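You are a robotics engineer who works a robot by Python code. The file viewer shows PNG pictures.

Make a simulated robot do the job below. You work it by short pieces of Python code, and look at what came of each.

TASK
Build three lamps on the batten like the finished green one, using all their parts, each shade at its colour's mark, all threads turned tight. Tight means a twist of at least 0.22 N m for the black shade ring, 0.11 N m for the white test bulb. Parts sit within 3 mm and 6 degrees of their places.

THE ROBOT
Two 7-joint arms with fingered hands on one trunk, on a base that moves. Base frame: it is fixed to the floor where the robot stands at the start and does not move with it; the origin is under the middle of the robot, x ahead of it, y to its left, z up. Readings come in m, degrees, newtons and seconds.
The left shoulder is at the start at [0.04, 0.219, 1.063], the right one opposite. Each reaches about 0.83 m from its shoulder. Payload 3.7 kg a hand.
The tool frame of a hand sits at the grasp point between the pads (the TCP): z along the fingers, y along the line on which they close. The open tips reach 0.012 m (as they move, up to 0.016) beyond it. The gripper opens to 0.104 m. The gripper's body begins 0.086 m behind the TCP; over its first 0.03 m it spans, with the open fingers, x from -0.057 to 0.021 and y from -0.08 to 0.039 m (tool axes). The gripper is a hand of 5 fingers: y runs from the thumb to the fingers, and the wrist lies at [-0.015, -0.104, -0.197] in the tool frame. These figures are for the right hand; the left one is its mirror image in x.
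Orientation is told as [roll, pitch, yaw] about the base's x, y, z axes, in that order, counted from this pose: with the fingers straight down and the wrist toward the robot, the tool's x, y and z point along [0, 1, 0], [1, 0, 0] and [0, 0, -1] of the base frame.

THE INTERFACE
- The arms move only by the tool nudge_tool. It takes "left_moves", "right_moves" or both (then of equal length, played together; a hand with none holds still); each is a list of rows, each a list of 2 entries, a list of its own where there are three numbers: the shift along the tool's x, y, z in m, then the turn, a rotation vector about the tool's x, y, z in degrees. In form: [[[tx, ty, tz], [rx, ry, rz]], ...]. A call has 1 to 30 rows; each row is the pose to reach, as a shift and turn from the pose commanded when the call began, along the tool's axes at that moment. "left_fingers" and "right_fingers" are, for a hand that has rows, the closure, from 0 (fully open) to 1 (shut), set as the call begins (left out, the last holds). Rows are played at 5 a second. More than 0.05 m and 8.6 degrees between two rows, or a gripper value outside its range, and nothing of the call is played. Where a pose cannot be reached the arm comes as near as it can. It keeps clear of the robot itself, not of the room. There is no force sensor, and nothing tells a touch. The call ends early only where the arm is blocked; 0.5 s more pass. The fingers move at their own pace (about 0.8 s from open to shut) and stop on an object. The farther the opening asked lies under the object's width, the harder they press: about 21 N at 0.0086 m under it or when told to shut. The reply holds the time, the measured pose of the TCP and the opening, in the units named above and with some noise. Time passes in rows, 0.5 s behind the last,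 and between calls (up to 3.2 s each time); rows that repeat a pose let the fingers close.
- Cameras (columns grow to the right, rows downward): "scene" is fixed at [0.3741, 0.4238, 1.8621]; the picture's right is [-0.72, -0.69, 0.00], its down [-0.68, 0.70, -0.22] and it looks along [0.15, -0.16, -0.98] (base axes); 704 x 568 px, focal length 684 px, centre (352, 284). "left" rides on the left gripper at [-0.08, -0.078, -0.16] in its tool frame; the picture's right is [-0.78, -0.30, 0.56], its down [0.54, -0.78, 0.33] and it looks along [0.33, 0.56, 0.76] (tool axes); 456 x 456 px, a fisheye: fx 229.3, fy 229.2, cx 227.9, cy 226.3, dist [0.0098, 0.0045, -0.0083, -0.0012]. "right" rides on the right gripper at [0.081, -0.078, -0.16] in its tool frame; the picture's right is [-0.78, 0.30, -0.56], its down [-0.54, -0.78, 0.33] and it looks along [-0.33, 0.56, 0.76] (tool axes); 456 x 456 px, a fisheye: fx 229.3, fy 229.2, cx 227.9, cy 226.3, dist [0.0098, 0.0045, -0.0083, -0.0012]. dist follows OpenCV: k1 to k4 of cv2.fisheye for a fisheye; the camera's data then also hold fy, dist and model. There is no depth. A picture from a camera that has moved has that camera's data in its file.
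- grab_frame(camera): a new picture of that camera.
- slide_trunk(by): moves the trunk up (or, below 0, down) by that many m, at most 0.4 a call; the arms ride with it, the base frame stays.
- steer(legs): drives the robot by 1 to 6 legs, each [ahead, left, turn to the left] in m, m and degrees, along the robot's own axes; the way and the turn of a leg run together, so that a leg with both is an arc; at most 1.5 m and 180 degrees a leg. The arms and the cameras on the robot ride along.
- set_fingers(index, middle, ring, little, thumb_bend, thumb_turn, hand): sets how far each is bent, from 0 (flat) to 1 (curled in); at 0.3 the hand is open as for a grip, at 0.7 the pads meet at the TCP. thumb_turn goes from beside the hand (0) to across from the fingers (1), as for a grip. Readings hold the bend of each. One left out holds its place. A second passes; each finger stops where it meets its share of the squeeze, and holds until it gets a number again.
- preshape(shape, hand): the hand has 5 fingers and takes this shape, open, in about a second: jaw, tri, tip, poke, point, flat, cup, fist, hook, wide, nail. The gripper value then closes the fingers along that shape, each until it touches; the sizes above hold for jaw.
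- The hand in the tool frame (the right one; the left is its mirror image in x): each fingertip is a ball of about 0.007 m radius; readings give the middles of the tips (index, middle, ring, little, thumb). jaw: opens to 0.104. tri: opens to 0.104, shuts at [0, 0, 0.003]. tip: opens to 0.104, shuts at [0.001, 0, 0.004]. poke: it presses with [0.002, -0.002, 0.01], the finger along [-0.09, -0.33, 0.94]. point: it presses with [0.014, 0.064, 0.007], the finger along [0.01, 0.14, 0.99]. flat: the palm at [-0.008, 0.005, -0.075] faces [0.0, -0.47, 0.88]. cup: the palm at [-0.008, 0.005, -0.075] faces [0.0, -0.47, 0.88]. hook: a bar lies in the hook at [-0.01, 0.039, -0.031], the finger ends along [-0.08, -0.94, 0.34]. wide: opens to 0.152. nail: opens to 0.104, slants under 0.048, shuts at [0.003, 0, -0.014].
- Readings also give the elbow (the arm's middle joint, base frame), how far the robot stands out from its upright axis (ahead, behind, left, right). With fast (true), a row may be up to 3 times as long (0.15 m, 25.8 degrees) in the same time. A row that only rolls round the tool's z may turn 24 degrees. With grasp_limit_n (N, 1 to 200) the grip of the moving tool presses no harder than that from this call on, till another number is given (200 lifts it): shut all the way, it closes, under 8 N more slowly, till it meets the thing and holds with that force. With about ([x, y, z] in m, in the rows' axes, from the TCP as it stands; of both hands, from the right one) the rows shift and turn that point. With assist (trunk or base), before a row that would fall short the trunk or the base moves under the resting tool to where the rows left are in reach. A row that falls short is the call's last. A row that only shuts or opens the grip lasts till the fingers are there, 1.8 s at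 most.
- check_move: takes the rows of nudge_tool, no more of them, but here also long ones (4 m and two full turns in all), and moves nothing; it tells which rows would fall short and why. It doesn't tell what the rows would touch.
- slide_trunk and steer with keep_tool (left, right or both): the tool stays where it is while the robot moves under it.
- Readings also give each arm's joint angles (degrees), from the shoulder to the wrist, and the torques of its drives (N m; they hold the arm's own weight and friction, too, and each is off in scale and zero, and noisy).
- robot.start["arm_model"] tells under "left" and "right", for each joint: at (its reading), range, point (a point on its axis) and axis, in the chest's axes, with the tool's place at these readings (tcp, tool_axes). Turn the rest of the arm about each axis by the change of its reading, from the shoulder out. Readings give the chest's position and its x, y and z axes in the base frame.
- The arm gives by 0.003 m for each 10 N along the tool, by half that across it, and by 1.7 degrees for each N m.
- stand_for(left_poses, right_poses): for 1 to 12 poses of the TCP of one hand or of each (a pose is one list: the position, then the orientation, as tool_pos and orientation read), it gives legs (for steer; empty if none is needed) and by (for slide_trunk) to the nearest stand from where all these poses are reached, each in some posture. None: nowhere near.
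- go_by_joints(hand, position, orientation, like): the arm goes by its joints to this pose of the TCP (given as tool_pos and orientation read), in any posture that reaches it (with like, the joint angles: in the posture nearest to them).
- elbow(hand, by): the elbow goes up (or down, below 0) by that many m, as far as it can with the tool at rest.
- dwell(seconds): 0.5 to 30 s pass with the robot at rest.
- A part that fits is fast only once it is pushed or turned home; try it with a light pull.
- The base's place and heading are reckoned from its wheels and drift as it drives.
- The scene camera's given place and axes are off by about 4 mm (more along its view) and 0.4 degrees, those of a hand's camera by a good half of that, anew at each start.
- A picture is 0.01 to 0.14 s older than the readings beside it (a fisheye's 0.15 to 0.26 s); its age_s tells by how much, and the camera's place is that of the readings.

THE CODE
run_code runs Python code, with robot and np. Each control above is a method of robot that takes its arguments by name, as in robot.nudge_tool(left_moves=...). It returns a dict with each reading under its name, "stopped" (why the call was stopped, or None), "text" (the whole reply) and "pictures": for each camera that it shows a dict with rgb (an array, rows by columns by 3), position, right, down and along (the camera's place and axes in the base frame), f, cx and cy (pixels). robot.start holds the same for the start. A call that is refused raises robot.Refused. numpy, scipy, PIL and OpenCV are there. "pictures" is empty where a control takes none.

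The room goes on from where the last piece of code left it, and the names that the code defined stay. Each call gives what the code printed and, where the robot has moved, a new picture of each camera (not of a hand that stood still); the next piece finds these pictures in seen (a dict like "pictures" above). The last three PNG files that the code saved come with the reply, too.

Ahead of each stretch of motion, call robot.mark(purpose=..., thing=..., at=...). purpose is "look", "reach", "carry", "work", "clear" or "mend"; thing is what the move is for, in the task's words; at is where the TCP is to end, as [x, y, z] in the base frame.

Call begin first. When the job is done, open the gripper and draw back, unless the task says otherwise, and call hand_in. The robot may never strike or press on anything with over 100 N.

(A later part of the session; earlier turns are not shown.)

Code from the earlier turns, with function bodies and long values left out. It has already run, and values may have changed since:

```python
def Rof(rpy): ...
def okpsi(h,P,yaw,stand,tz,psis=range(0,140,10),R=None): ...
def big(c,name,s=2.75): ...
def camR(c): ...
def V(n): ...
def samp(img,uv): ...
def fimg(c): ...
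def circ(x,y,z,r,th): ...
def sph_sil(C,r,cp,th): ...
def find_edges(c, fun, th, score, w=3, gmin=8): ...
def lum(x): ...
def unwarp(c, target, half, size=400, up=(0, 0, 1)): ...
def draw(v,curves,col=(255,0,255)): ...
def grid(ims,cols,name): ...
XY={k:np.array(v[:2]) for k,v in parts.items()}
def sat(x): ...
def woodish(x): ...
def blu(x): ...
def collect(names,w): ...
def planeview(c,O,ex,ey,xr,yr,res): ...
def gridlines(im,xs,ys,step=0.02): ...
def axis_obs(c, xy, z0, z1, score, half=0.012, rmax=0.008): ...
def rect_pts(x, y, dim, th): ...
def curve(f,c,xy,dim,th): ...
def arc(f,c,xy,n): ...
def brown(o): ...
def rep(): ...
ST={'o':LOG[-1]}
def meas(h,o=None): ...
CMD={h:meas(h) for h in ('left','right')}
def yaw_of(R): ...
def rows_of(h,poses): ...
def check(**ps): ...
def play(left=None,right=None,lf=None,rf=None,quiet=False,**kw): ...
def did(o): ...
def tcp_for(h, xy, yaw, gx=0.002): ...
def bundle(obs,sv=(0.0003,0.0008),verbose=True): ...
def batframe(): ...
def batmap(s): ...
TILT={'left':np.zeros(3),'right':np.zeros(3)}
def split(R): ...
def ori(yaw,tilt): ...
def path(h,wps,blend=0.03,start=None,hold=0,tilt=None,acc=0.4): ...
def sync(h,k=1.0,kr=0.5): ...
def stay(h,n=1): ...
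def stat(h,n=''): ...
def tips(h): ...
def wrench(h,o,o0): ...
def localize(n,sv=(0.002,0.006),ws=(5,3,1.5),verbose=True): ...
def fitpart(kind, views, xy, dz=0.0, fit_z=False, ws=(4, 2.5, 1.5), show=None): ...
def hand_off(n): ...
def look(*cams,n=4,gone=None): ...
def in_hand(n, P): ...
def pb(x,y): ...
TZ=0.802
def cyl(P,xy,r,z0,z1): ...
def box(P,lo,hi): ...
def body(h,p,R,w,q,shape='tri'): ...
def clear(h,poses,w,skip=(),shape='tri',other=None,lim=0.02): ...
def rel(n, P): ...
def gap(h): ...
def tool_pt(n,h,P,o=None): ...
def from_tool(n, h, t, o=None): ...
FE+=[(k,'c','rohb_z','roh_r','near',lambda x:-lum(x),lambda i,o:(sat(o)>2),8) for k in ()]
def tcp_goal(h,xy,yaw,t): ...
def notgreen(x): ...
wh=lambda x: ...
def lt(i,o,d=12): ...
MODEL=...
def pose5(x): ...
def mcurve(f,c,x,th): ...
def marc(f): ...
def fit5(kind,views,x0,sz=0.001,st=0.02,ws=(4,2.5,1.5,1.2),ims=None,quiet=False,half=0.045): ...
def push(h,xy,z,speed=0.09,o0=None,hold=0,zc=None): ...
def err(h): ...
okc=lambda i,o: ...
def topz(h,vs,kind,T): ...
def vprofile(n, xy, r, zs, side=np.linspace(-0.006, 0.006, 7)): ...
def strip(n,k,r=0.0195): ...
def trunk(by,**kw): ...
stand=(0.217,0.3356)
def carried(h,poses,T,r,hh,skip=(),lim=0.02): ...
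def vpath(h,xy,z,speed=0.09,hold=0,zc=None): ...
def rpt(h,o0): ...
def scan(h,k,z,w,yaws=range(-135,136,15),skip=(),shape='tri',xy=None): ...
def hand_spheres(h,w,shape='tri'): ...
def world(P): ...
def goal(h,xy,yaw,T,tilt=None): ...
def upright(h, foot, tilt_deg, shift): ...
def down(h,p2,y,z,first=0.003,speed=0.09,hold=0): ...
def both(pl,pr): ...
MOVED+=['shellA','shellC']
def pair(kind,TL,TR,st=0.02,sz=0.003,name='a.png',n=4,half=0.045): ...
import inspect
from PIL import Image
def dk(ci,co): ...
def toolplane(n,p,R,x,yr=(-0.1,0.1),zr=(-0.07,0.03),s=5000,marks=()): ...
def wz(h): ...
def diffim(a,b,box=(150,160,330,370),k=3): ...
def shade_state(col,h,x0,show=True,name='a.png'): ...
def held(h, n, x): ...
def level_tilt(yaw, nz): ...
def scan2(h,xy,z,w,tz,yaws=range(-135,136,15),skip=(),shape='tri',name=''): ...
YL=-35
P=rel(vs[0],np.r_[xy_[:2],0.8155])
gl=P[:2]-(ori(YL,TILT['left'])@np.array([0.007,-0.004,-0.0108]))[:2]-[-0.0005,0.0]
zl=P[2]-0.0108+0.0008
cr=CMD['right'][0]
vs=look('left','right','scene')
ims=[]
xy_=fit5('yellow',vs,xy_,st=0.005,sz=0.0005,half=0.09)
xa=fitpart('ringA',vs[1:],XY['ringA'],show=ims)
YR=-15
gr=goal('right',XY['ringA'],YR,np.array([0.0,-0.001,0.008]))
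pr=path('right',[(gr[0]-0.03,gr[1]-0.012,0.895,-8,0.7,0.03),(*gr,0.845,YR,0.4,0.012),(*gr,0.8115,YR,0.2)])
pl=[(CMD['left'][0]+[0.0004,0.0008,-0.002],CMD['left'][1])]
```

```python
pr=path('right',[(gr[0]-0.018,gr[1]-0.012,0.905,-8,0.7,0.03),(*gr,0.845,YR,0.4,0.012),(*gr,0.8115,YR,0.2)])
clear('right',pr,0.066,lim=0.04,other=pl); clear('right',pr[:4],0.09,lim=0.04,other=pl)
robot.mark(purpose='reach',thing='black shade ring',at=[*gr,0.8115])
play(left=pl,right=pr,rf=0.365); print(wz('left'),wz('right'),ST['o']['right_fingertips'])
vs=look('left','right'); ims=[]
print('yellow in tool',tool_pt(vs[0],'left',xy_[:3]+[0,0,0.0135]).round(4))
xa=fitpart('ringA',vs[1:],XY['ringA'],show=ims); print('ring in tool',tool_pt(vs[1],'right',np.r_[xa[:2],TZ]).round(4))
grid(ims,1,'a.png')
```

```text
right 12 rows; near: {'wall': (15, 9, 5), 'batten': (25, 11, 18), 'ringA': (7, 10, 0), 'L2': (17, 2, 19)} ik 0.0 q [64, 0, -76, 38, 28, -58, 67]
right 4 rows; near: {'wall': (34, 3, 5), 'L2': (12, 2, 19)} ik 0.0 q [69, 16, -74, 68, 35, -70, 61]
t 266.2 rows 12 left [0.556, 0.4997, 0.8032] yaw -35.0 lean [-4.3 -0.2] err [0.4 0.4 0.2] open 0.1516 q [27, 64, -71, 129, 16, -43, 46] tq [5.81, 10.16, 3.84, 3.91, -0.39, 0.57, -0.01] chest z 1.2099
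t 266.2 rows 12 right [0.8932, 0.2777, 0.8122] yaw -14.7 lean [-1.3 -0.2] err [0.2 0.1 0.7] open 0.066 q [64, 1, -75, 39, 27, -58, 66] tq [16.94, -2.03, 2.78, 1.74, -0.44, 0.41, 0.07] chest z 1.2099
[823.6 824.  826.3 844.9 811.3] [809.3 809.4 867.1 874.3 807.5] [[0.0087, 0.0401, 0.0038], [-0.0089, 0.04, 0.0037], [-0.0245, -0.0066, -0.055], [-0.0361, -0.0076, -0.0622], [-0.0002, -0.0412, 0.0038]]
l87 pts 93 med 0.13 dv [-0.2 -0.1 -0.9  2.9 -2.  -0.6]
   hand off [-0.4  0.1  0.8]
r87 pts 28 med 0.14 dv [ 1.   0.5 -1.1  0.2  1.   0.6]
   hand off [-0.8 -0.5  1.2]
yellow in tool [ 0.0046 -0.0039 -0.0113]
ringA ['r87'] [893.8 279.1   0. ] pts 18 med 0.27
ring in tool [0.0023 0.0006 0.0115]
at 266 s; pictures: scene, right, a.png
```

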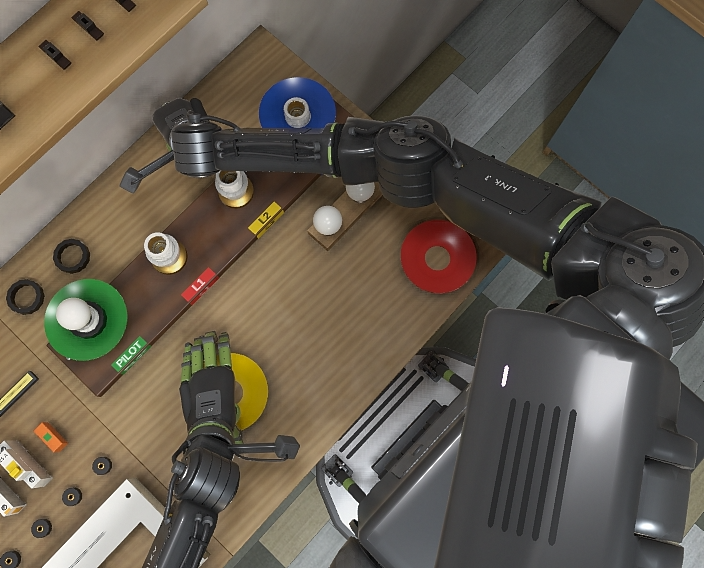

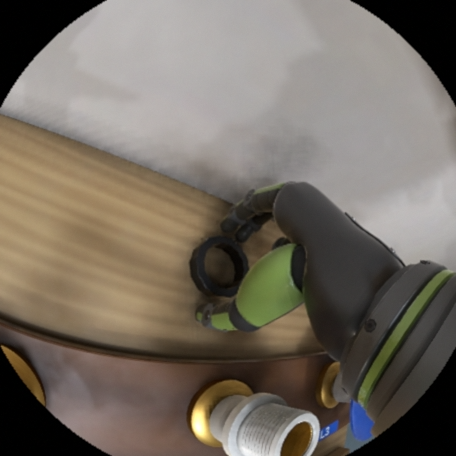

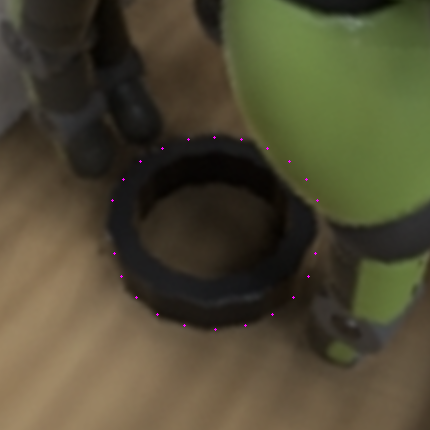

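```python
play(right=[(CMD['right'][0]+[0.0008,0.001,-0.002],CMD['right'][1])],quiet=True)
o=play(left=stay('left'),right=stay('right'),lf=0.33,rf=1.0,grasp_limit_n=10)
print(o['left_fingertips'],wz('left')); print(tips('right'),wz('right'),gap('right'))
o=did(robot.dwell(seconds=0.5)); print(o['left_fingertips'],wz('left')); print(tips('right'),wz('right'),gap('right'))
```

```text
t 268.4 rows 1 left [0.5541, 0.4997, 0.8064] yaw -35.1 lean [-4.1 -0.2] err [-1.5  0.4  3.4] open 0.113 q [28, 64, -71, 129, 17, -44, 46] tq [4.12, 10.36, 2.94, 2.68, -0.33, 0.29, -0.02] chest z 1.2113
t 268.4 rows 1 right [0.8949, 0.2803, 0.8115] yaw -14.8 lean [-1.3 -0.2] err [1.1 1.7 2. ] open 0.0459 q [64, 0, -75, 38, 27, -58, 66] tq [15.53, -1.16, 2.77, 1.58, -0.31, 0.27, -0.04] chest z 1.2113
[[-0.0054, 0.0605, 0.0014], [0.011, 0.0582, 0.0029], [0.0272, 0.0532, -0.0002], [0.0439, 0.0521, -0.0158], [0.0005, -0.0714, -0.0039]] [809.3 807.6 810.3 825.7 805.2]
[[0.0092, 0.0228, 0.0035], [-0.009, 0.0233, 0.004], [-0.0015, -0.04, 0.0027]] [808.5 808.1 866.4 873.6 807.9] (np.float64(0.06305), np.float64(-0.008475))
[[-0.006, 0.0585, 0.002], [0.0112, 0.0576, 0.0035], [0.0284, 0.0526, -0.0004], [0.0439, 0.0521, -0.0158], [0.0003, -0.0692, -0.0045]] [809.2 807.6 811.  826.3 807.2]
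[[0.0097, 0.0215, 0.0031], [-0.008, 0.0223, 0.0036], [-0.0015, -0.0391, 0.0033]] [810.2 809.8 872.7 879.1 808.8] (np.float64(0.061), np.float64(-0.008600000000000002))
at 269 s; pictures: scene, right, left
```

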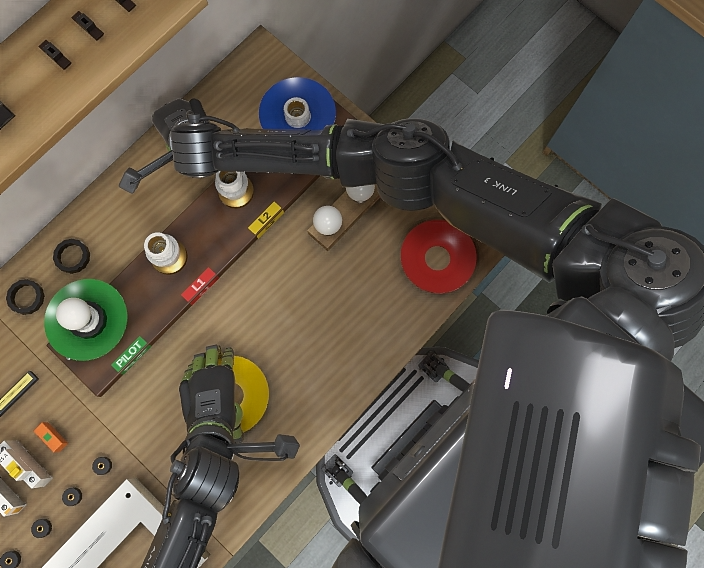

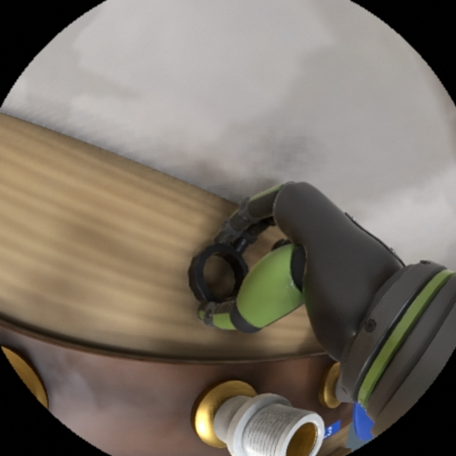

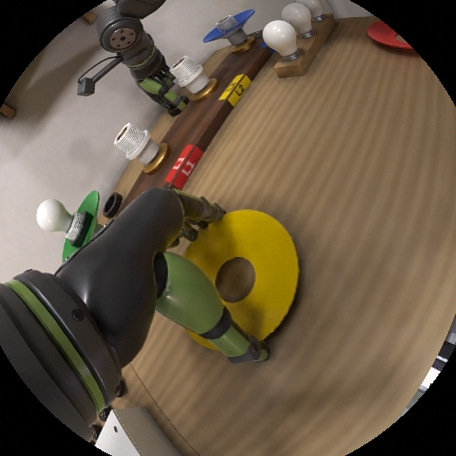

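```python
stat('left'); stat('right')
vs,xy2=shade_state('yellow','left',[0.553,0.507,TZ,0,0],show=False)
ims=[]
xa=fitpart('ringA',vs[1:2],XY['ringA']+[-0.005,0.002],show=ims,ws=(6,4,2.5,1.5)); print('ring in tool',tool_pt(vs[1],'right',np.r_[xa[:2],TZ]).round(4))
p,R=meas('left')
ims+= [draw(unwarp(V(vs[0]),p+R@np.array(t),0.035,430),[]) for t in ([0.0,-0.065,-0.01],[0.005,0.06,-0.01])]
grid(ims,3,'a.png')
print([ (f[0],)+tuple(f[1:5])+(f[7],) for f in FE if f[0]=='ringA'])
```

```text
t 268.9 rows  left [0.5538, 0.5007, 0.8073] yaw -35.0 lean [-3.8 -0.3] err [-1.8  1.4  4.3] open 0.1124 q [28, 64, -71, 129, 18, -44, 45] tq [4.89, 8.84, 2.72, 2.05, -0.22, 0.14, -0.14] chest z 1.211
t 268.9 rows  right [0.893, 0.2793, 0.8129] yaw -14.9 lean [-1.2 -0.1] err [-0.8  0.7  3.4] open 0.0425 q [64, 0, -75, 38, 28, -58, 66] tq [16.63, -1.29, 2.88, 1.28, -0.52, 0.42, 0.0] chest z 1.211
l88 pts 85 med 0.15 dv [ 0.5  0.4 -1.8  4.1 -3.2 -2.9]
   hand off [-1.7  0.2  0.9]
r88 pts 20 med 0.11 dv [ 0.   0.2  0.5 -0.1  0.6  1.2]
   hand off [ 0.1 -0.3 -0.4]
yellow ['l88', 'r88', 's88'] foot [551.1 508.5 802.3] tilt [1.6 0.7] sd [0.5 0.1 0.6] [0.6 1. ] pts 83 med 0.09
yellow rim centre in tool [ 0.0054 -0.0051 -0.0075] normal [-0.02   0.092 -0.996] rim over tips [  3.4   5.3   2.2 -12.7   8.8] dist [65.2 63.7 62.5 68.3 63.8]
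ringA ['r88'] [885.1 282.3   0. ] pts 13 med 0.18
ring in tool [ 0.0012 -0.0088  0.0103]
[('ringA', 'c', 'ri_z', 'ri_r', 'far', 20), ('ringA', 'c', 'rib_z', 'ri_r', 'near', 20)]
at 269 s; pictures: a.png
```

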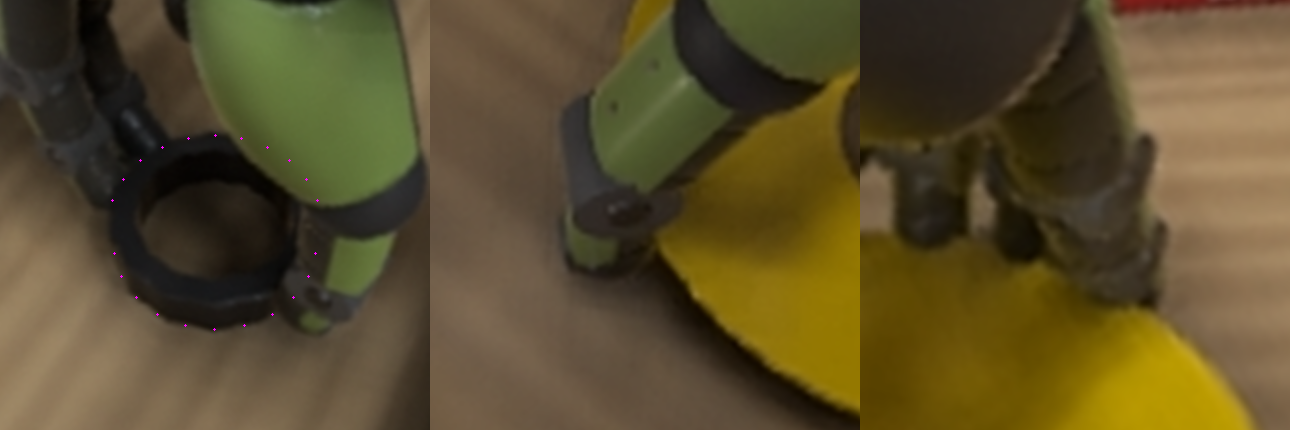

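```python
robot.mark(purpose='carry',thing='black shade ring and yellow shade',at=[*XY['L3'],0.90])
pl=path('left',[(*CMD['left'][0][:2],0.818,YL,0.08)],acc=0.1); pr=path('right',[(CMD['right'][0][0]-0.001,CMD['right'][0][1],0.835,YR,0.15)],acc=0.1)
play(left=pl,right=pr); o=ST['o']; print(o['left_fingertips'],tips('right'),gap('right'))
vs,xy2=shade_state('yellow','left',[*xy2[:2],TZ+0.01,0,0],show=True,name='b.png')
# ring model
fs=[f for f in FE if f[0]=='ringA']; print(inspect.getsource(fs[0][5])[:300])
lum=lambda rgb: rgb.mean(-1)
MODEL['ring']=[('c',0.0118,0.0268,'far',fs[0][5],fs[0][6]),('c',0.0007,0.0268,'near',fs[0][5],fs[0][6])]
P=from_tool(vs[1],'right',np.array([0.0012,-0.0088,0.0103])); print(P); ims=[]
xa=fit5('ring',vs[1:2],[*P,0,0],st=0.03,sz=0.002,ims=ims); print(held('right',vs[1],xa))
grid(ims,1,'a.png')
```

```text
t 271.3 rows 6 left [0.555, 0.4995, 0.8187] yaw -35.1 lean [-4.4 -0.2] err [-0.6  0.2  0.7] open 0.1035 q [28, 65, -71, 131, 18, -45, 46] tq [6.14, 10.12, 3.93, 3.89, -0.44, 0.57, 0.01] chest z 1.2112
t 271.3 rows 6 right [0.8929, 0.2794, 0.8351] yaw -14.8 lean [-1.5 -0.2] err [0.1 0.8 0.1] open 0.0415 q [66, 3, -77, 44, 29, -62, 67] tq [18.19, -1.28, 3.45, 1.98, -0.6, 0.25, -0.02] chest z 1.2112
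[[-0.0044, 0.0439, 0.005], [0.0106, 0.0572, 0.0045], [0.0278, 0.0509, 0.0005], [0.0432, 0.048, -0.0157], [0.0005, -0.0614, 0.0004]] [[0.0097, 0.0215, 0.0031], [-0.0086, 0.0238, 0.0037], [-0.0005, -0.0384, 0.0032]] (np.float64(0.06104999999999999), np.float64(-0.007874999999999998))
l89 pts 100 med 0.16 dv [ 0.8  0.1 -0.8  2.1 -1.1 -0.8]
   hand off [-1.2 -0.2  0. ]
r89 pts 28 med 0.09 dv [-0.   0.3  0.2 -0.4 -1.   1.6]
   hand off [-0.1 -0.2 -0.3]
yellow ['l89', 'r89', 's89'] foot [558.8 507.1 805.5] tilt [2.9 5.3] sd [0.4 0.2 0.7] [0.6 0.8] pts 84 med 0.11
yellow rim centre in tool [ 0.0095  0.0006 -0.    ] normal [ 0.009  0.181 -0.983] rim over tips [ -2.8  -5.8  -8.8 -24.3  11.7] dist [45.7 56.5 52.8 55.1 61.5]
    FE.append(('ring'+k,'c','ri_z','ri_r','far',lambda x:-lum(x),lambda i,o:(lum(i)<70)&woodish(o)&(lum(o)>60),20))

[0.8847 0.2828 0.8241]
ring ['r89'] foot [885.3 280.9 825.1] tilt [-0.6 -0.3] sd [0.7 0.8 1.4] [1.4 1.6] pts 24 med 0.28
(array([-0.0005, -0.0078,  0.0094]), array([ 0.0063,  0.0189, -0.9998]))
at 271 s; pictures: scene, right, left, b.png, a.png
```

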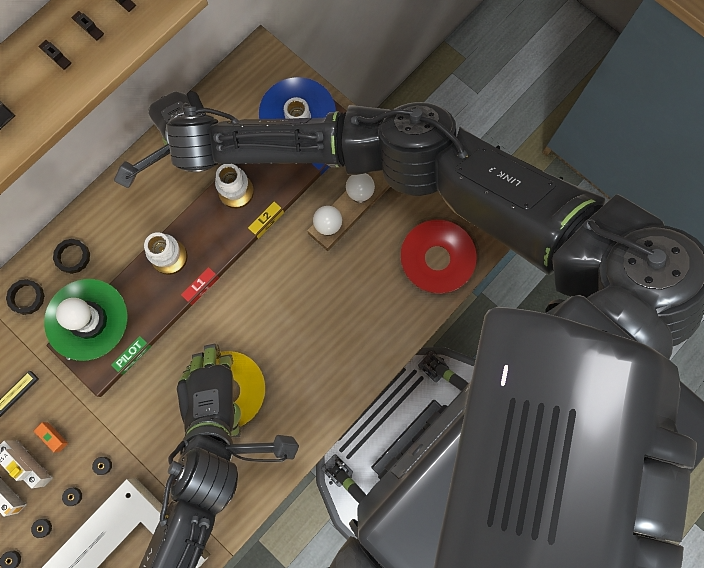

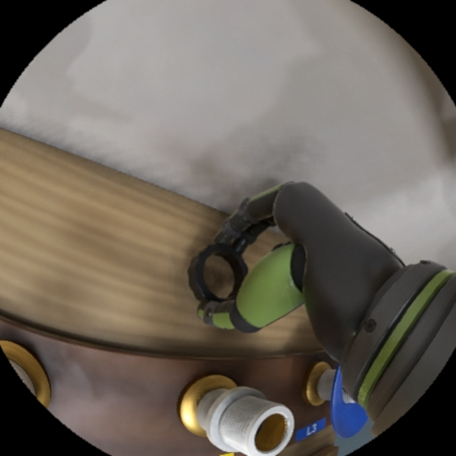

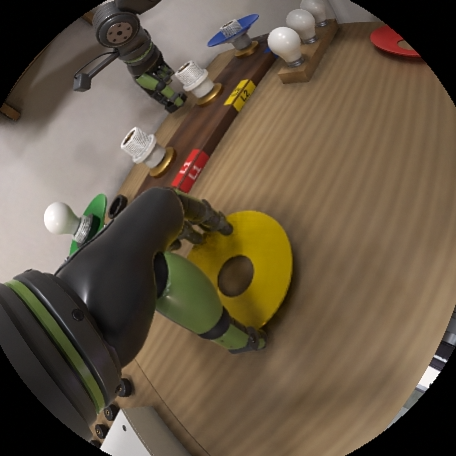

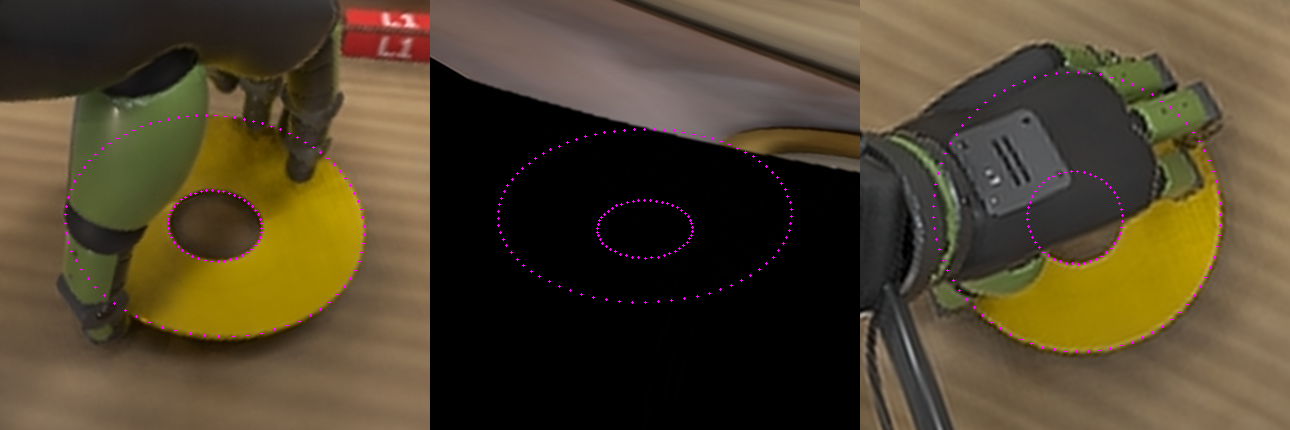

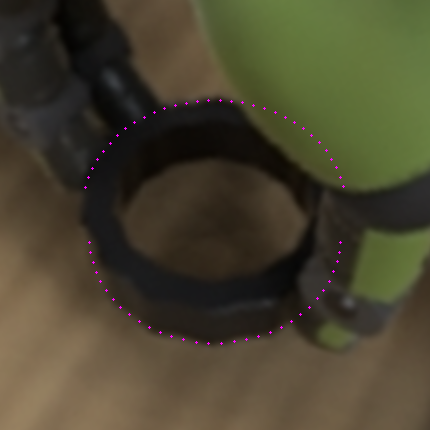

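```python
TR,NR=held('right',vs[1],xa); MOVED.append('ringA')
robot.mark(purpose='mend',thing='yellow shade',at=[*xy2[:2],0.8075])
YR=105; TILT['right']=level_tilt(YR,np.array([0.003,0.02,-1])); print(TILT['right'])
TR=np.array([0.0003,-0.008,0.0098])
gr=goal('right',XY['L3'],YR,TR); cr=CMD['right'][0]; zh=0.903-(ori(YR,TILT['right'])@TR)[2]
pr=path('right',[(cr[0]-0.012,cr[1]-0.02,0.885,-10,0.6,0.03),(0.835,0.19,0.925,15,0.9,0.04),(gr[0],gr[1],0.93,90,1.0,0.02),(*gr,zh,YR,0.6)])
clear('right',pr,0.05,lim=0.04); carried('right',pr,TR,0.027,0.012,lim=0.04); print(check(right=pr)[:100])
play(left=stay('left'),lf=0.0,quiet=True); print(ST['o']['left_fingertips'])
vs,xy2=shade_state('yellow','left',[*xy2[:2],TZ,0,0],show=True)
```

```text
[-1.1458  0.1719  0.    ]
right 20 rows; near: {'wall': (21, 0, 5), 'L2': (33, 2, 18), 'L3': (8, 19, 19)} ik 0.0 q [71, 30, -68, 48, 108, -88, -91]
  load near: {'L3': (8, 19)}
every row is in reach
right fingertips at the last pose, as now bent (base frame): [[0.761, 0.154, 0
[[-0.0064, 0.0818, -0.014], [0.0112, 0.0832, -0.0147], [0.027, 0.083, -0.0171], [0.0446, 0.0768, -0.0372], [-0.0005, -0.0833, -0.0154]]
l90 pts 77 med 0.12 dv [ 0.7 -0.3 -0.8  1.9 -1.6 -0.1]
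   hand off [-1.  -0.5  0.3]
r90 pts 28 med 0.11 dv [ 0.1  0.5  0.5 -0.7 -0.6  2.1]
   hand off [-0.2 -0.5 -0.5]
yellow ['l90', 'r90', 's90'] foot [561.2 505.6 801. ] tilt [-1.1 -0.2] sd [0.5 0.2 0.8] [0.7 0.9] pts 80 med 0.09
yellow rim centre in tool [0.0095 0.0012 0.0048] normal [ 0.01   0.063 -0.998] rim over tips [-23.7 -24.6 -27.2 -47.  -14.8] dist [80.9 80.6 82.1 80.6 86.2]
at 273 s; pictures: scene, left, a.png
```

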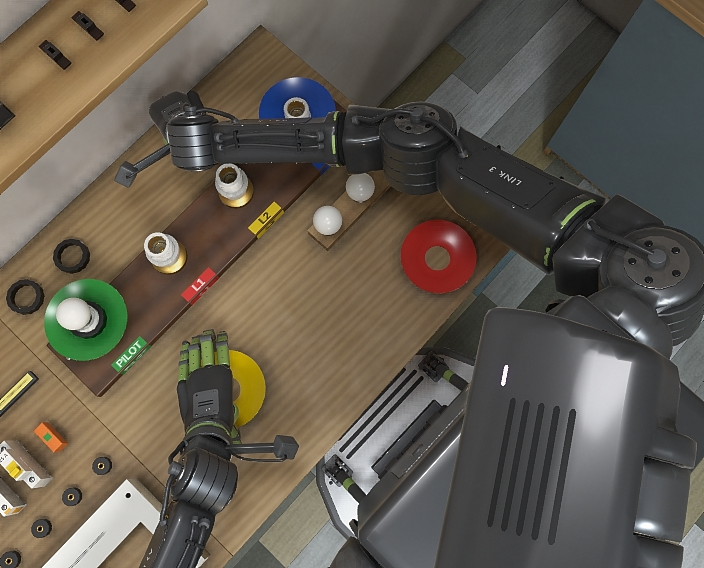

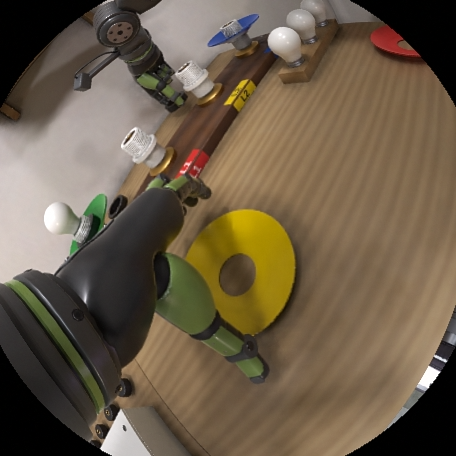

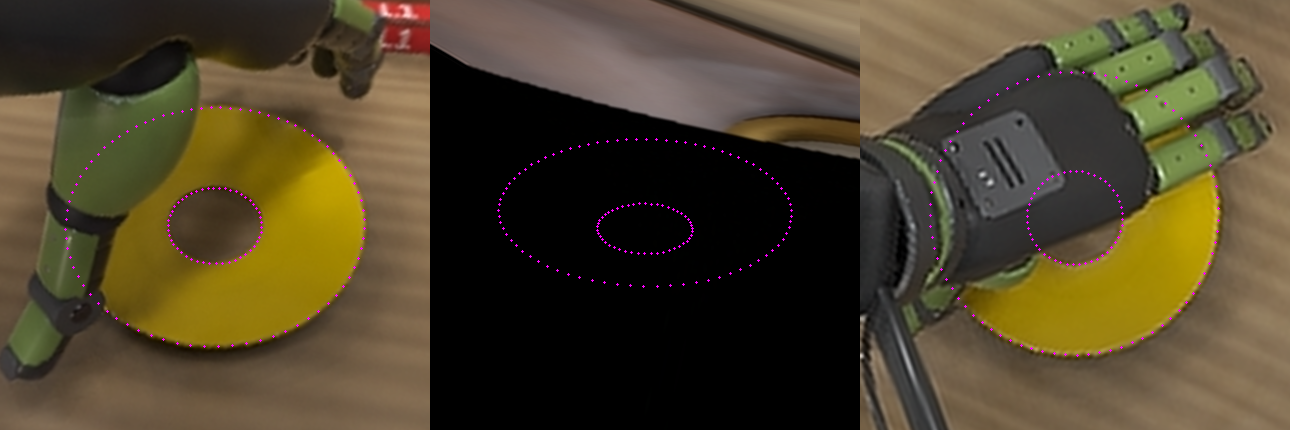

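```python
xy2=fit5('yellow',[vs[0],vs[2]],[*xy2[:2],TZ,0,0],st=0.003,sz=0.0003,half=0.09)
TILT['left']=np.array([-4.0,0,0])
P=rel(vs[0],np.r_[xy2[:2],0.8155]); gl=P[:2]-(ori(YL,TILT['left'])@np.array([0.008,-0.004,-0.008]))[:2]-[0,0.0005]
pl=path('left',[(*gl,0.815,YL,0.15,0.003),(*gl,0.8072,YL,0.1)])
robot.mark(purpose='carry',thing='black shade ring',at=[*gr,zh])
play(left=pl,right=pr); print(wz('left'))
o=play(left=stay('left'),lf=0.33,grasp_limit_n=8); print(o['left_fingertips'],wz('left'))
o=did(robot.dwell(seconds=1.0)); print(o['left_fingertips'],wz('left'),err('left')*1000,o['left_opening'])
vs,xy3=shade_state('yellow','left',[*xy2[:2],TZ,0,0],show=False)
ims=[]
P=from_tool(vs[1],'right',TR); print(P)
dark=lambda x:-lum(x)
MODEL['ring']=[('c',0.0118,0.0268,'far',dark,lambda i,o:(lum(i)<60)&(o.max(-1)>i.max(-1)+25)),('c',0.0007,0.0268,'near',dark,lambda i,o:(lum(i)<60)&(o.max(-1)>i.max(-1)+25))]
xa=fit5('ring',vs,[*P,0,0],st=0.03,sz=0.002,ims=ims); print(held('right',vs[1],xa))
p,R=meas('left')
ims+= [draw(unwarp(V(vs[0]),p+R@np.array(t),0.035,430),[]) for t in ([0.0,-0.065,-0.01],[0.005,0.06,-0.01])]
grid(ims,3,'a.png')
```

```text
yellow ['l90', 's90'] foot [561.  505.8 801.9] tilt [-0.  0.] sd [0.2 0.1 0.3] [0.2 0.2] pts 79 med 0.14
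t 277.2 rows 20 left [0.5602, 0.4974, 0.8069] yaw -35.1 lean [-4.4 -0.2] err [-0.5  0.6 -0.3] open 0.1511 q [28, 63, -71, 129, 18, -44, 45] tq [5.94, 10.28, 3.9, 3.82, -0.43, 0.55, -0.02] chest z 1.2118
t 277.2 rows 20 right [0.7751, 0.1335, 0.9141] yaw 104.9 lean [-1.2  0.2] err [-0.1 -0.9  1.1] open 0.0425 q [70, 30, -65, 49, 106, -89, -90] tq [16.66, 1.81, 4.21, 2.3, 0.69, 0.05, 0.15] chest z 1.2118
[827.2 827.9 830.2 849.7 816.6]
t 278.9 rows 1 left [0.56, 0.4972, 0.807] yaw -35.0 lean [-3.8  0. ] err [-0.7  0.4 -0.2] open 0.1177 q [28, 63, -71, 129, 18, -44, 45] tq [5.84, 10.71, 3.75, 3.7, -0.36, 0.34, -0.01] chest z 1.2118
[[-0.0062, 0.0572, 0.0039], [0.0117, 0.0593, 0.0037], [0.0277, 0.0551, 0.0001], [0.0429, 0.0539, -0.0179], [0.0004, -0.0741, -0.0066]] [806.9 807.2 810.6 828.4 808.7]
[[-0.0062, 0.0572, 0.0039], [0.0121, 0.056, 0.0038], [0.0279, 0.0544, 0.0008], [0.0429, 0.0531, -0.0174], [0.0001, -0.0741, -0.0065]] [809.4 809.4 812.3 830.4 811.3] [-0.8833  0.7832  2.4   ] 0.1189
l91 pts 86 med 0.13 dv [ 1.5  0.9 -0.2  1.4  1.   0. ]
   hand off [-1.4  0.1 -1.1]
r91 pts 216 med 0.15 dv [ 2.8 -1.1  1.9 -2.9  0.1 -1.2]
   hand off [1.5 3.2 0.5]
yellow ['l91', 'r91', 's91'] foot [557.9 510.8 801.5] tilt [ 0.1 -0.9] sd [0.2 0.2 0.4] [0.5 0.7] pts 105 med 0.09
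yellow rim centre in tool [ 0.0105 -0.0078 -0.0071] normal [-0.01   0.053 -0.999] rim over tips [  7.4   7.5   4.7 -13.2   4. ] dist [67.7 64.3 64.9 68.5 67. ]
[0.7787 0.1286 0.9045]
ring ['l91', 'r91', 's91'] foot [778.6 131.  903.1] tilt [ 0.2 -2.1] sd [0.3 0.3 0.4] [1.  0.9] pts 53 med 0.14
(array([-0.0002, -0.0057,  0.0112]), array([ 0.0408,  0.0264, -0.9988]))
at 280 s; pictures: scene, right, left, a.png
```

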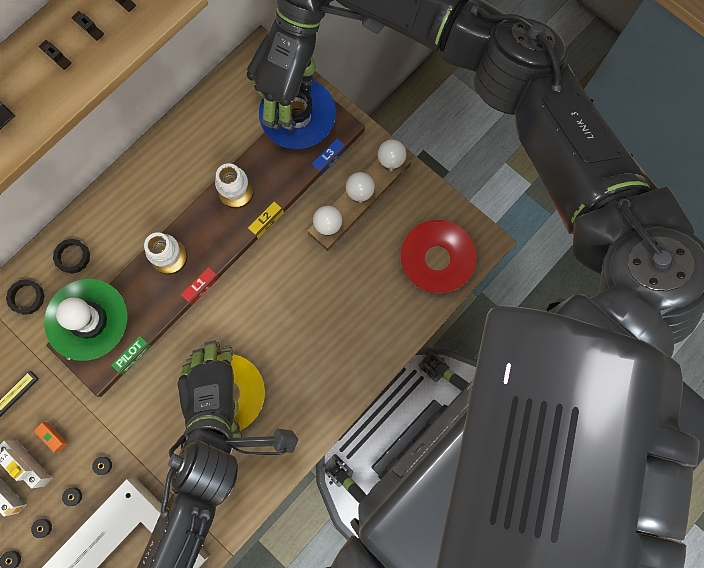

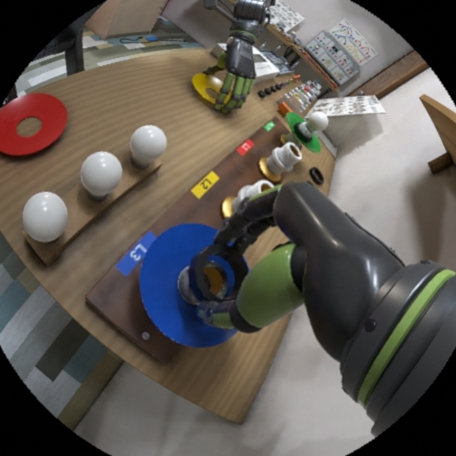

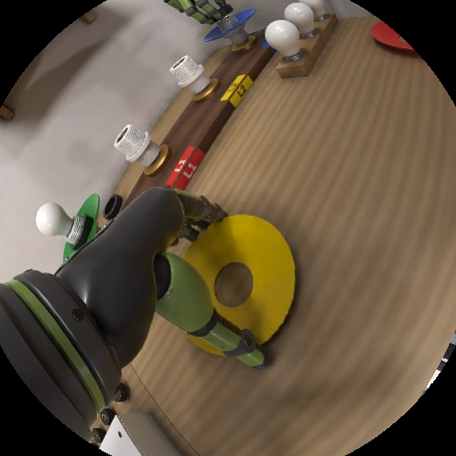

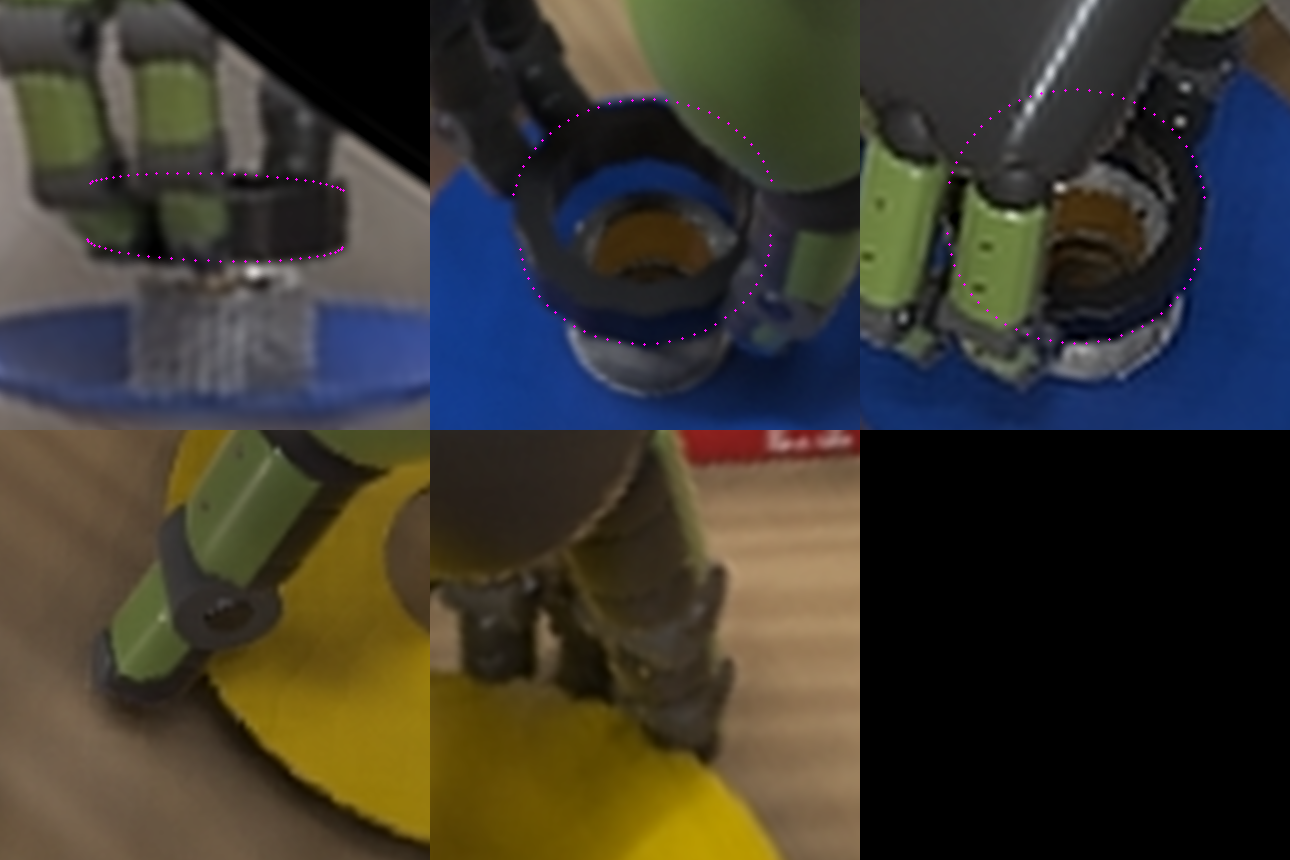

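```python
robot.mark(purpose='mend',thing='yellow shade',at=[*xy3[:2],0.8072])
P=rel(vs[0],np.r_[xy3[:2],0.8155]); TILT['left']=np.array([-3.0,0,0])
gl=P[:2]-(ori(YL,TILT['left'])@np.array([0.008,0.002,-0.008]))[:2]-[-0.0005,0.0]
play(left=stay('left'),lf=0.09,quiet=True)
play(left=path('left',[(*gl,0.807,YL,0.15)])); print(ST['o']['left_fingertips'],wz('left'))
o=play(left=stay('left'),lf=0.19,grasp_limit_n=10,quiet=True); print(o['time'],o['left_fingertips'],wz('left'))
o=play(left=stay('left'),lf=0.31,quiet=True); print(o['time'],o['left_fingertips'],wz('left'),err('left')*1000,o['left_opening'])
o=did(robot.dwell(seconds=1.0)); print(o['left_fingertips'],wz('left'),err('left')*1000,o['left_opening'])
vs,xy4=shade_state('yellow','left',[*xy3[:2],TZ,0,0],show=False)
p,R=meas('left')
grid([draw(unwarp(V(n),p+R@np.array(t),0.035,430),[]) for n in vs[:2] for t in ([0.0,-0.065,-0.01],[0.005,0.06,-0.01])],2,'a.png')
```

```text
t 282.2 rows 3 left [0.5525, 0.5053, 0.8059] yaw -35.0 lean [-3. -0.] err [-1.4 -0.1 -1.1] open 0.1388 q [28, 65, -71, 129, 18, -44, 45] tq [5.69, 10.48, 3.94, 4.04, -0.43, 0.62, 0.03] chest z 1.2118
[[-0.0065, 0.0763, -0.0088], [0.0111, 0.076, -0.007], [0.0281, 0.0773, -0.0111], [0.0438, 0.0719, -0.0309], [0.0001, -0.0778, -0.0076]] [818.7 816.9 821.  840.5 809.4]
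283.5 [[-0.006, 0.0676, -0.0031], [0.0118, 0.0691, -0.0014], [0.0276, 0.0693, -0.0046], [0.0431, 0.0661, -0.0257], [-0.0009, -0.0693, -0.0041]] [812.7 811.1 814.3 835.1 806.6]
284.4 [[-0.0066, 0.0636, 0.0012], [0.0115, 0.0631, 0.0008], [0.0275, 0.0607, -0.0005], [0.0429, 0.055, -0.018], [0.0001, -0.0653, -0.0013]] [810.6 810.9 812.1 829.2 806.8] [-2.0025  0.2474  1.7   ] 0.1136
[[-0.0061, 0.063, 0.0002], [0.0115, 0.0631, 0.0008], [0.0275, 0.0607, -0.0005], [0.0429, 0.055, -0.018], [-0.0012, -0.064, -0.001]] [811.6 810.9 812.1 829.3 807. ] [-1.5025  0.5474  1.9   ] 0.112
l92 pts 109 med 0.16 dv [ 1.1  1.5 -0.9  2.5 -1.   1.8]
   hand off [-1.8  0.8 -0.5]
r92 pts 212 med 0.16 dv [ 3.  -1.6  2.  -3.   0.2 -1.7]
   hand off [1.2 3.7 0.8]
yellow ['l92', 'r92', 's92'] foot [555.7 512.5 801.2] tilt [-0.1 -0.4] sd [0.2 0.2 0.4] [0.5 0.6] pts 111 med 0.12
yellow rim centre in tool [ 0.0077  0.0006 -0.0061] normal [-0.003  0.039 -0.999] rim over tips [  3.8   4.5   3.3 -13.9   7.5] dist [64.1 62.8 63.5 64.4 65. ]
at 285 s; pictures: scene, left, a.png
```

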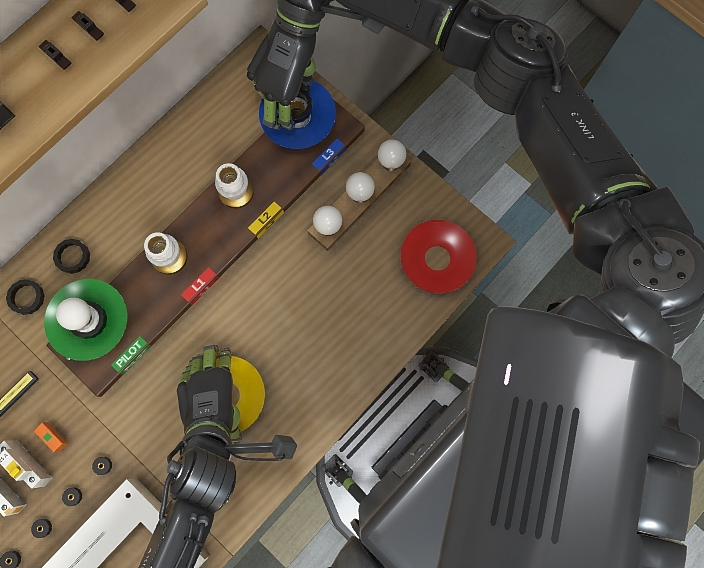

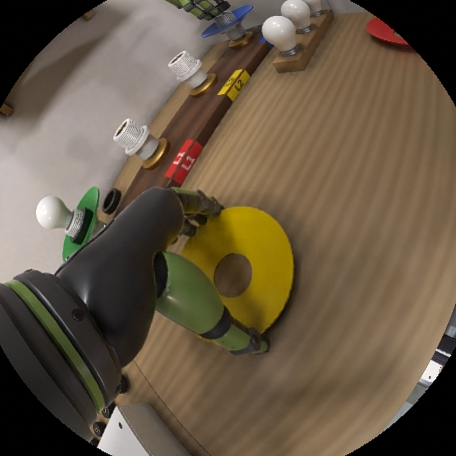

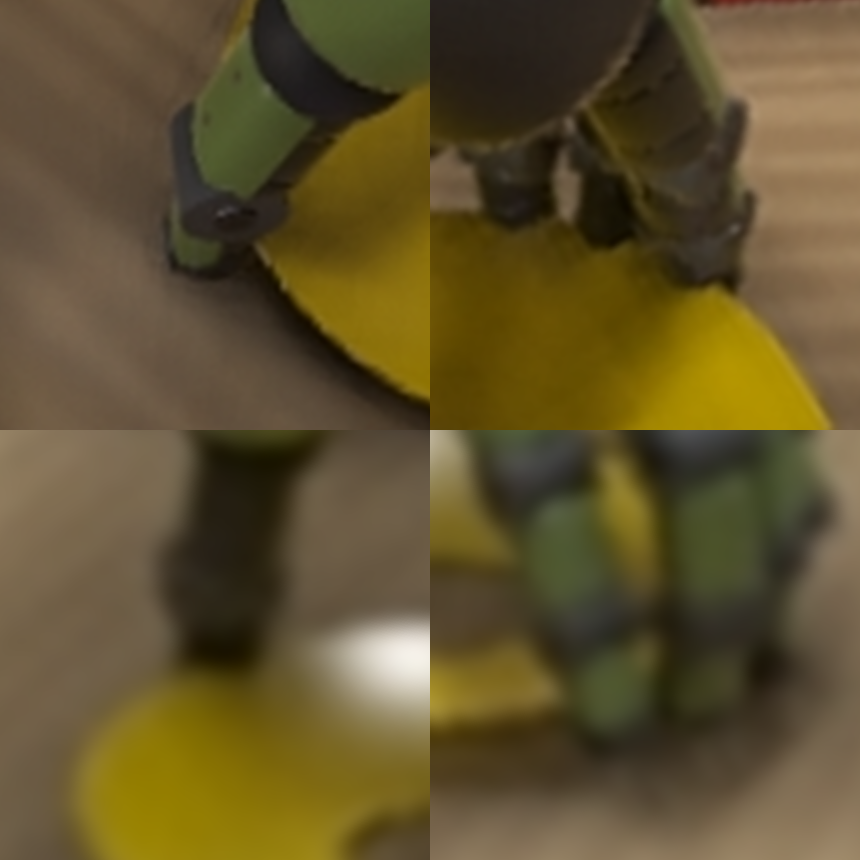

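```python
robot.mark(purpose='carry',thing='yellow shade',at=[*XY['L2'],0.875])
play(left=path('left',[(*CMD['left'][0][:2],0.818,YL,0.05)],acc=0.1)); o=ST['o']; print(o['left_fingertips'],o['left_opening'])
vs,xy5=shade_state('yellow','left',[*xy4[:2],TZ+0.009,0,0],show=True)
```

```text
t 286.9 rows 6 left [0.5528, 0.5048, 0.8188] yaw -35.0 lean [-3.1 -0.2] err [-1.1 -0.6  0.8] open 0.1103 q [29, 66, -71, 131, 20, -45, 44] tq [6.29, 10.76, 4.08, 3.96, -0.35, 0.61, -0.05] chest z 1.2114
[[-0.0071, 0.0628, -0.0004], [0.0114, 0.063, 0.0017], [0.0275, 0.0607, -0.0005], [0.0429, 0.055, -0.018], [-0.0007, -0.065, -0.0001]] 0.1103
l93 pts 116 med 0.15 dv [ 0.9  1.1  0.9  1.4 -0.9 -1.1]
   hand off [-0.4  0.5 -1.6]
r93 pts 213 med 0.17 dv [ 2.8 -1.2  1.9 -2.8  0.3 -1.6]
   hand off [1.4 3.3 0.6]
yellow ['l93', 'r93', 's93'] foot [557.4 513.4 809.2] tilt [ 2.5 -3.2] sd [0.3 0.2 0.4] [0.3 0.7] pts 89 med 0.07
yellow rim centre in tool [ 0.0086 -0.0009 -0.0054] normal [-0.072  0.034 -0.997] rim over tips [  1.7   5.1   4.1 -12.    6.7] dist [65.7 64.1 64.4 65.7 64.7]
at 287 s; pictures: scene, left, a.png
```

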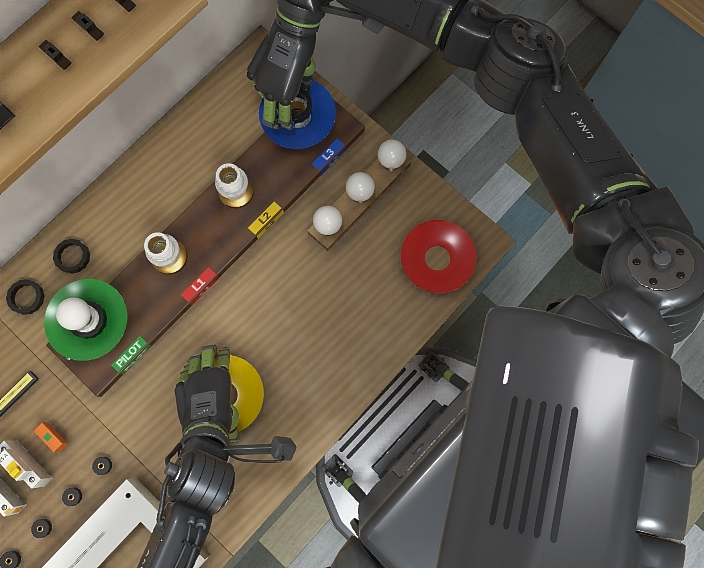

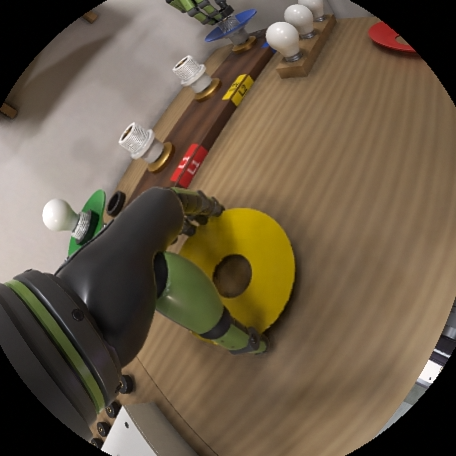

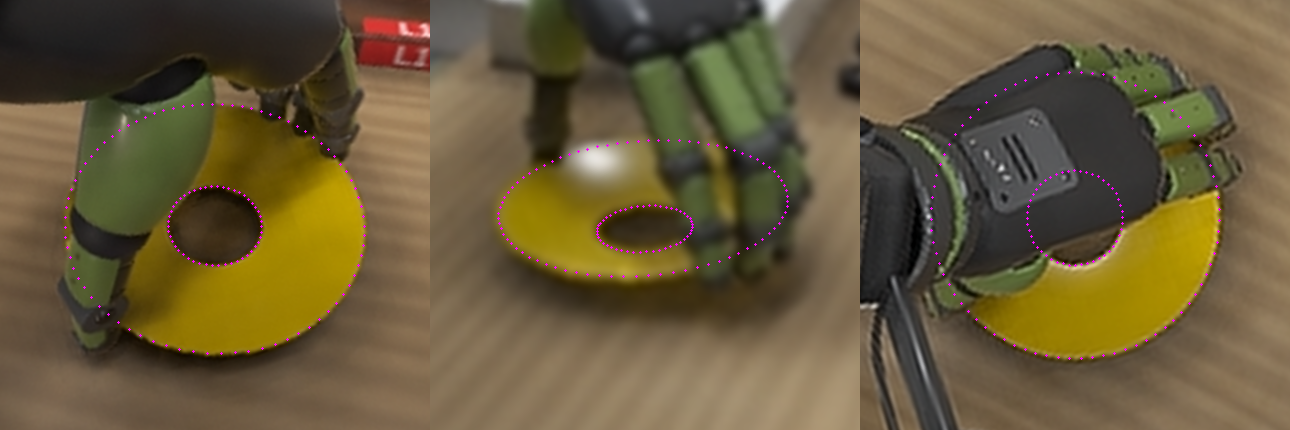

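```python
ims=[]
# ring: outer outline plus the far inner edge of the top face and the far inner edge of the foot
xa=fit5('ring',vs,xa,st=0.02,sz=0.002,ims=None,ws=(2.5,1.5,1.2)); print(held('right',vs[1],xa))
th=np.linspace(0,2*np.pi,40,endpoint=False)
for n in vs:
    v=unwarp(V(n),np.r_[XY['L3'],0.90],0.04,560); R5=pose5(xa)
    cs=[xa[:3]+circ(0,0,z,r,th)@R5.T for z,r in ((0.0118,0.0268),(0.0118,0.020),(0.0,0.020),(0.0,0.0268))]+[circ(0.7786,0.1287,0.894,0.0195,th),circ(0.7786,0.1287,0.894,0.0135,th)]
    im=draw(v,cs); ims.append((255*(np.asarray(im)/255.)**0.6).astype(np.uint8))
Image.fromarray(np.hstack(ims)).save('a.png')
print(ST['o']['text'][ST['o']['text'].find('left joints'):][:200])
```

```text
ring ['l93', 'r93', 's93'] foot [778.7 131.5 903. ] tilt [ 0.1 -2.6] sd [0.3 0.3 0.3] [0.8 0.8] pts 58 med 0.15
(array([-0.0005, -0.0052,  0.0114]), array([ 0.0482,  0.0293, -0.9984]))
left joints allow a turn about the tool's z of: [260.0, -80.0]
trunk travel left (down, up): [-0.449, 0.023]
robot x, y, heading: [0.217, 0.3356, 0.6]
stands out: [0.646, 0.307, 0.57, 0.435]
chest pos
at 287 s; pictures: a.png
```

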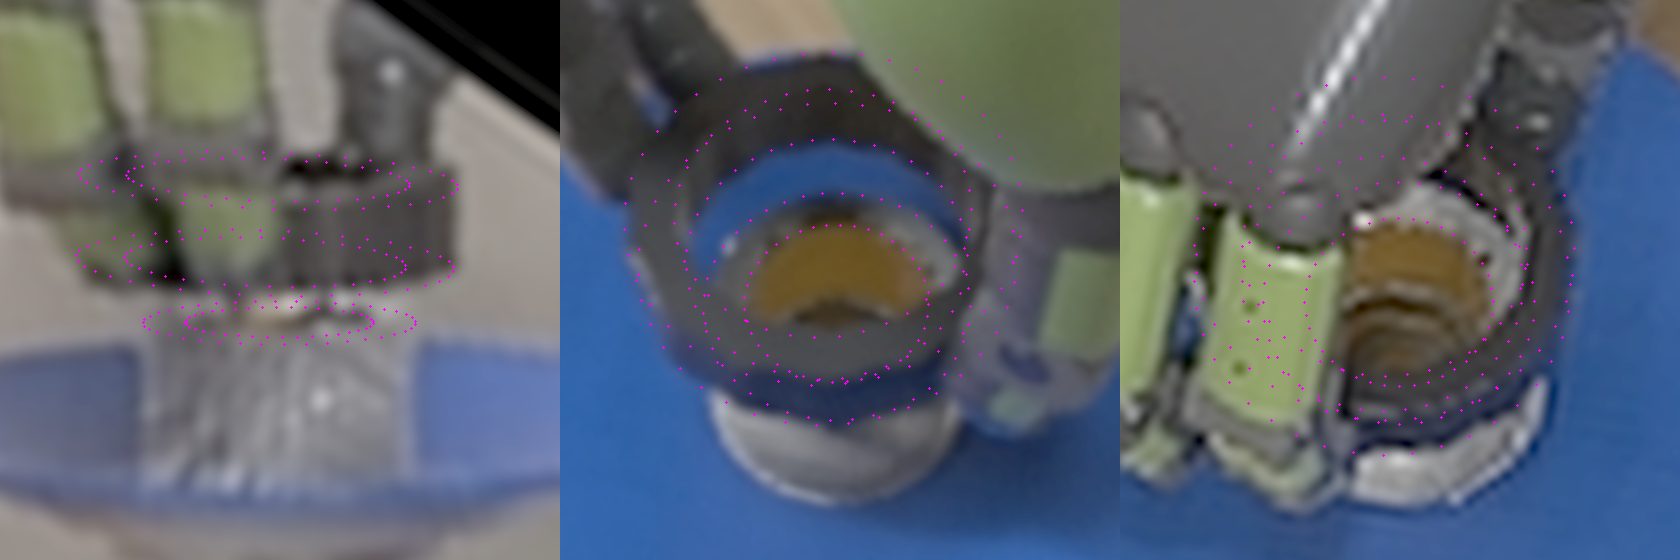

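```python
robot.mark(purpose='carry',thing='black shade ring',at=[*XY['L3'],0.90])
TR=np.array([-0.0003,-0.0055,0.0112])
p2,y2=upright('right',xa[:3],np.array([0.1,-1.4]),np.array([0.7786,0.1287])-xa[:2]+[0,-0.0003]); print(p2,y2,TILT['right'],CMD['right'][0])
oR=ST['o']
play(right=down('right',p2,y2,0.899,first=0.003,speed=0.07),grasp_limit_n=21,quiet=True); rpt('right',oR); print(tips('right'))
vs=look('left','right','scene'); ims=[]
P=from_tool(vs[1],'right',TR); print(P)
xa=fit5('ring',vs,[*P,0,0],st=0.03,sz=0.002,ims=ims); print(held('right',vs[1],xa))
grid(ims,3,'a.png')
x=fit5('yellow',vs,xy5,st=0.1,sz=0.005,half=0.09); print(held('left',vs[0],x), ST['o']['left_fingertips'])
```

```text
[0.7753 0.1313 0.913 ] 104.98661699302643 [-1.4113  1.5502  0.    ] [0.7752 0.1344 0.913 ]
  right t 288.5 at [0.777, 0.1304, 0.8984] err [ 1.7 -0.9 -0.6] lean [-1.6  1.4] F [-2.3  0.8 -0.9] gap [ 0.0616 -0.008 ]
[[0.0094, 0.022, 0.0039], [-0.0095, 0.0236, 0.0034], [-0.0003, -0.0388, 0.0036]]
l94 pts 111 med 0.18 dv [ 0.3  0.7 -0.2  1.6 -1.5 -1.8]
   hand off [-0.6  0.5 -0.2]
r94 pts 227 med 0.14 dv [ 3.1 -2.2  1.4 -2.3  0.3 -0.9]
   hand off [0.8 3.7 1.5]
[0.7795 0.1288 0.8885]
ring ['l94', 'r94', 's94'] foot [778.3 129.  889.9] tilt [-0.2 -0.6] sd [0.3 0.3 0.4] [1.  0.8] pts 54 med 0.16
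(array([ 0.0009, -0.005 ,  0.0098]), array([ 0.0327,  0.0346, -0.9989]))
yellow ['l94', 'r94', 's94'] foot [557.6 513.3 810.2] tilt [ 3.2 -3.9] sd [0.3 0.2 0.4] [0.5 0.7] pts 88 med 0.09
(array([ 0.0099, -0.0013,  0.0083]), array([-0.0884,  0.0264, -0.9957])) [[-0.0057, 0.0629, 0.0014], [0.0114, 0.063, 0.0017], [0.0275, 0.0607, -0.0005], [0.0429, 0.055, -0.018], [-0.0007, -0.065, -0.0001]]
at 289 s; pictures: scene, right, a.png
```

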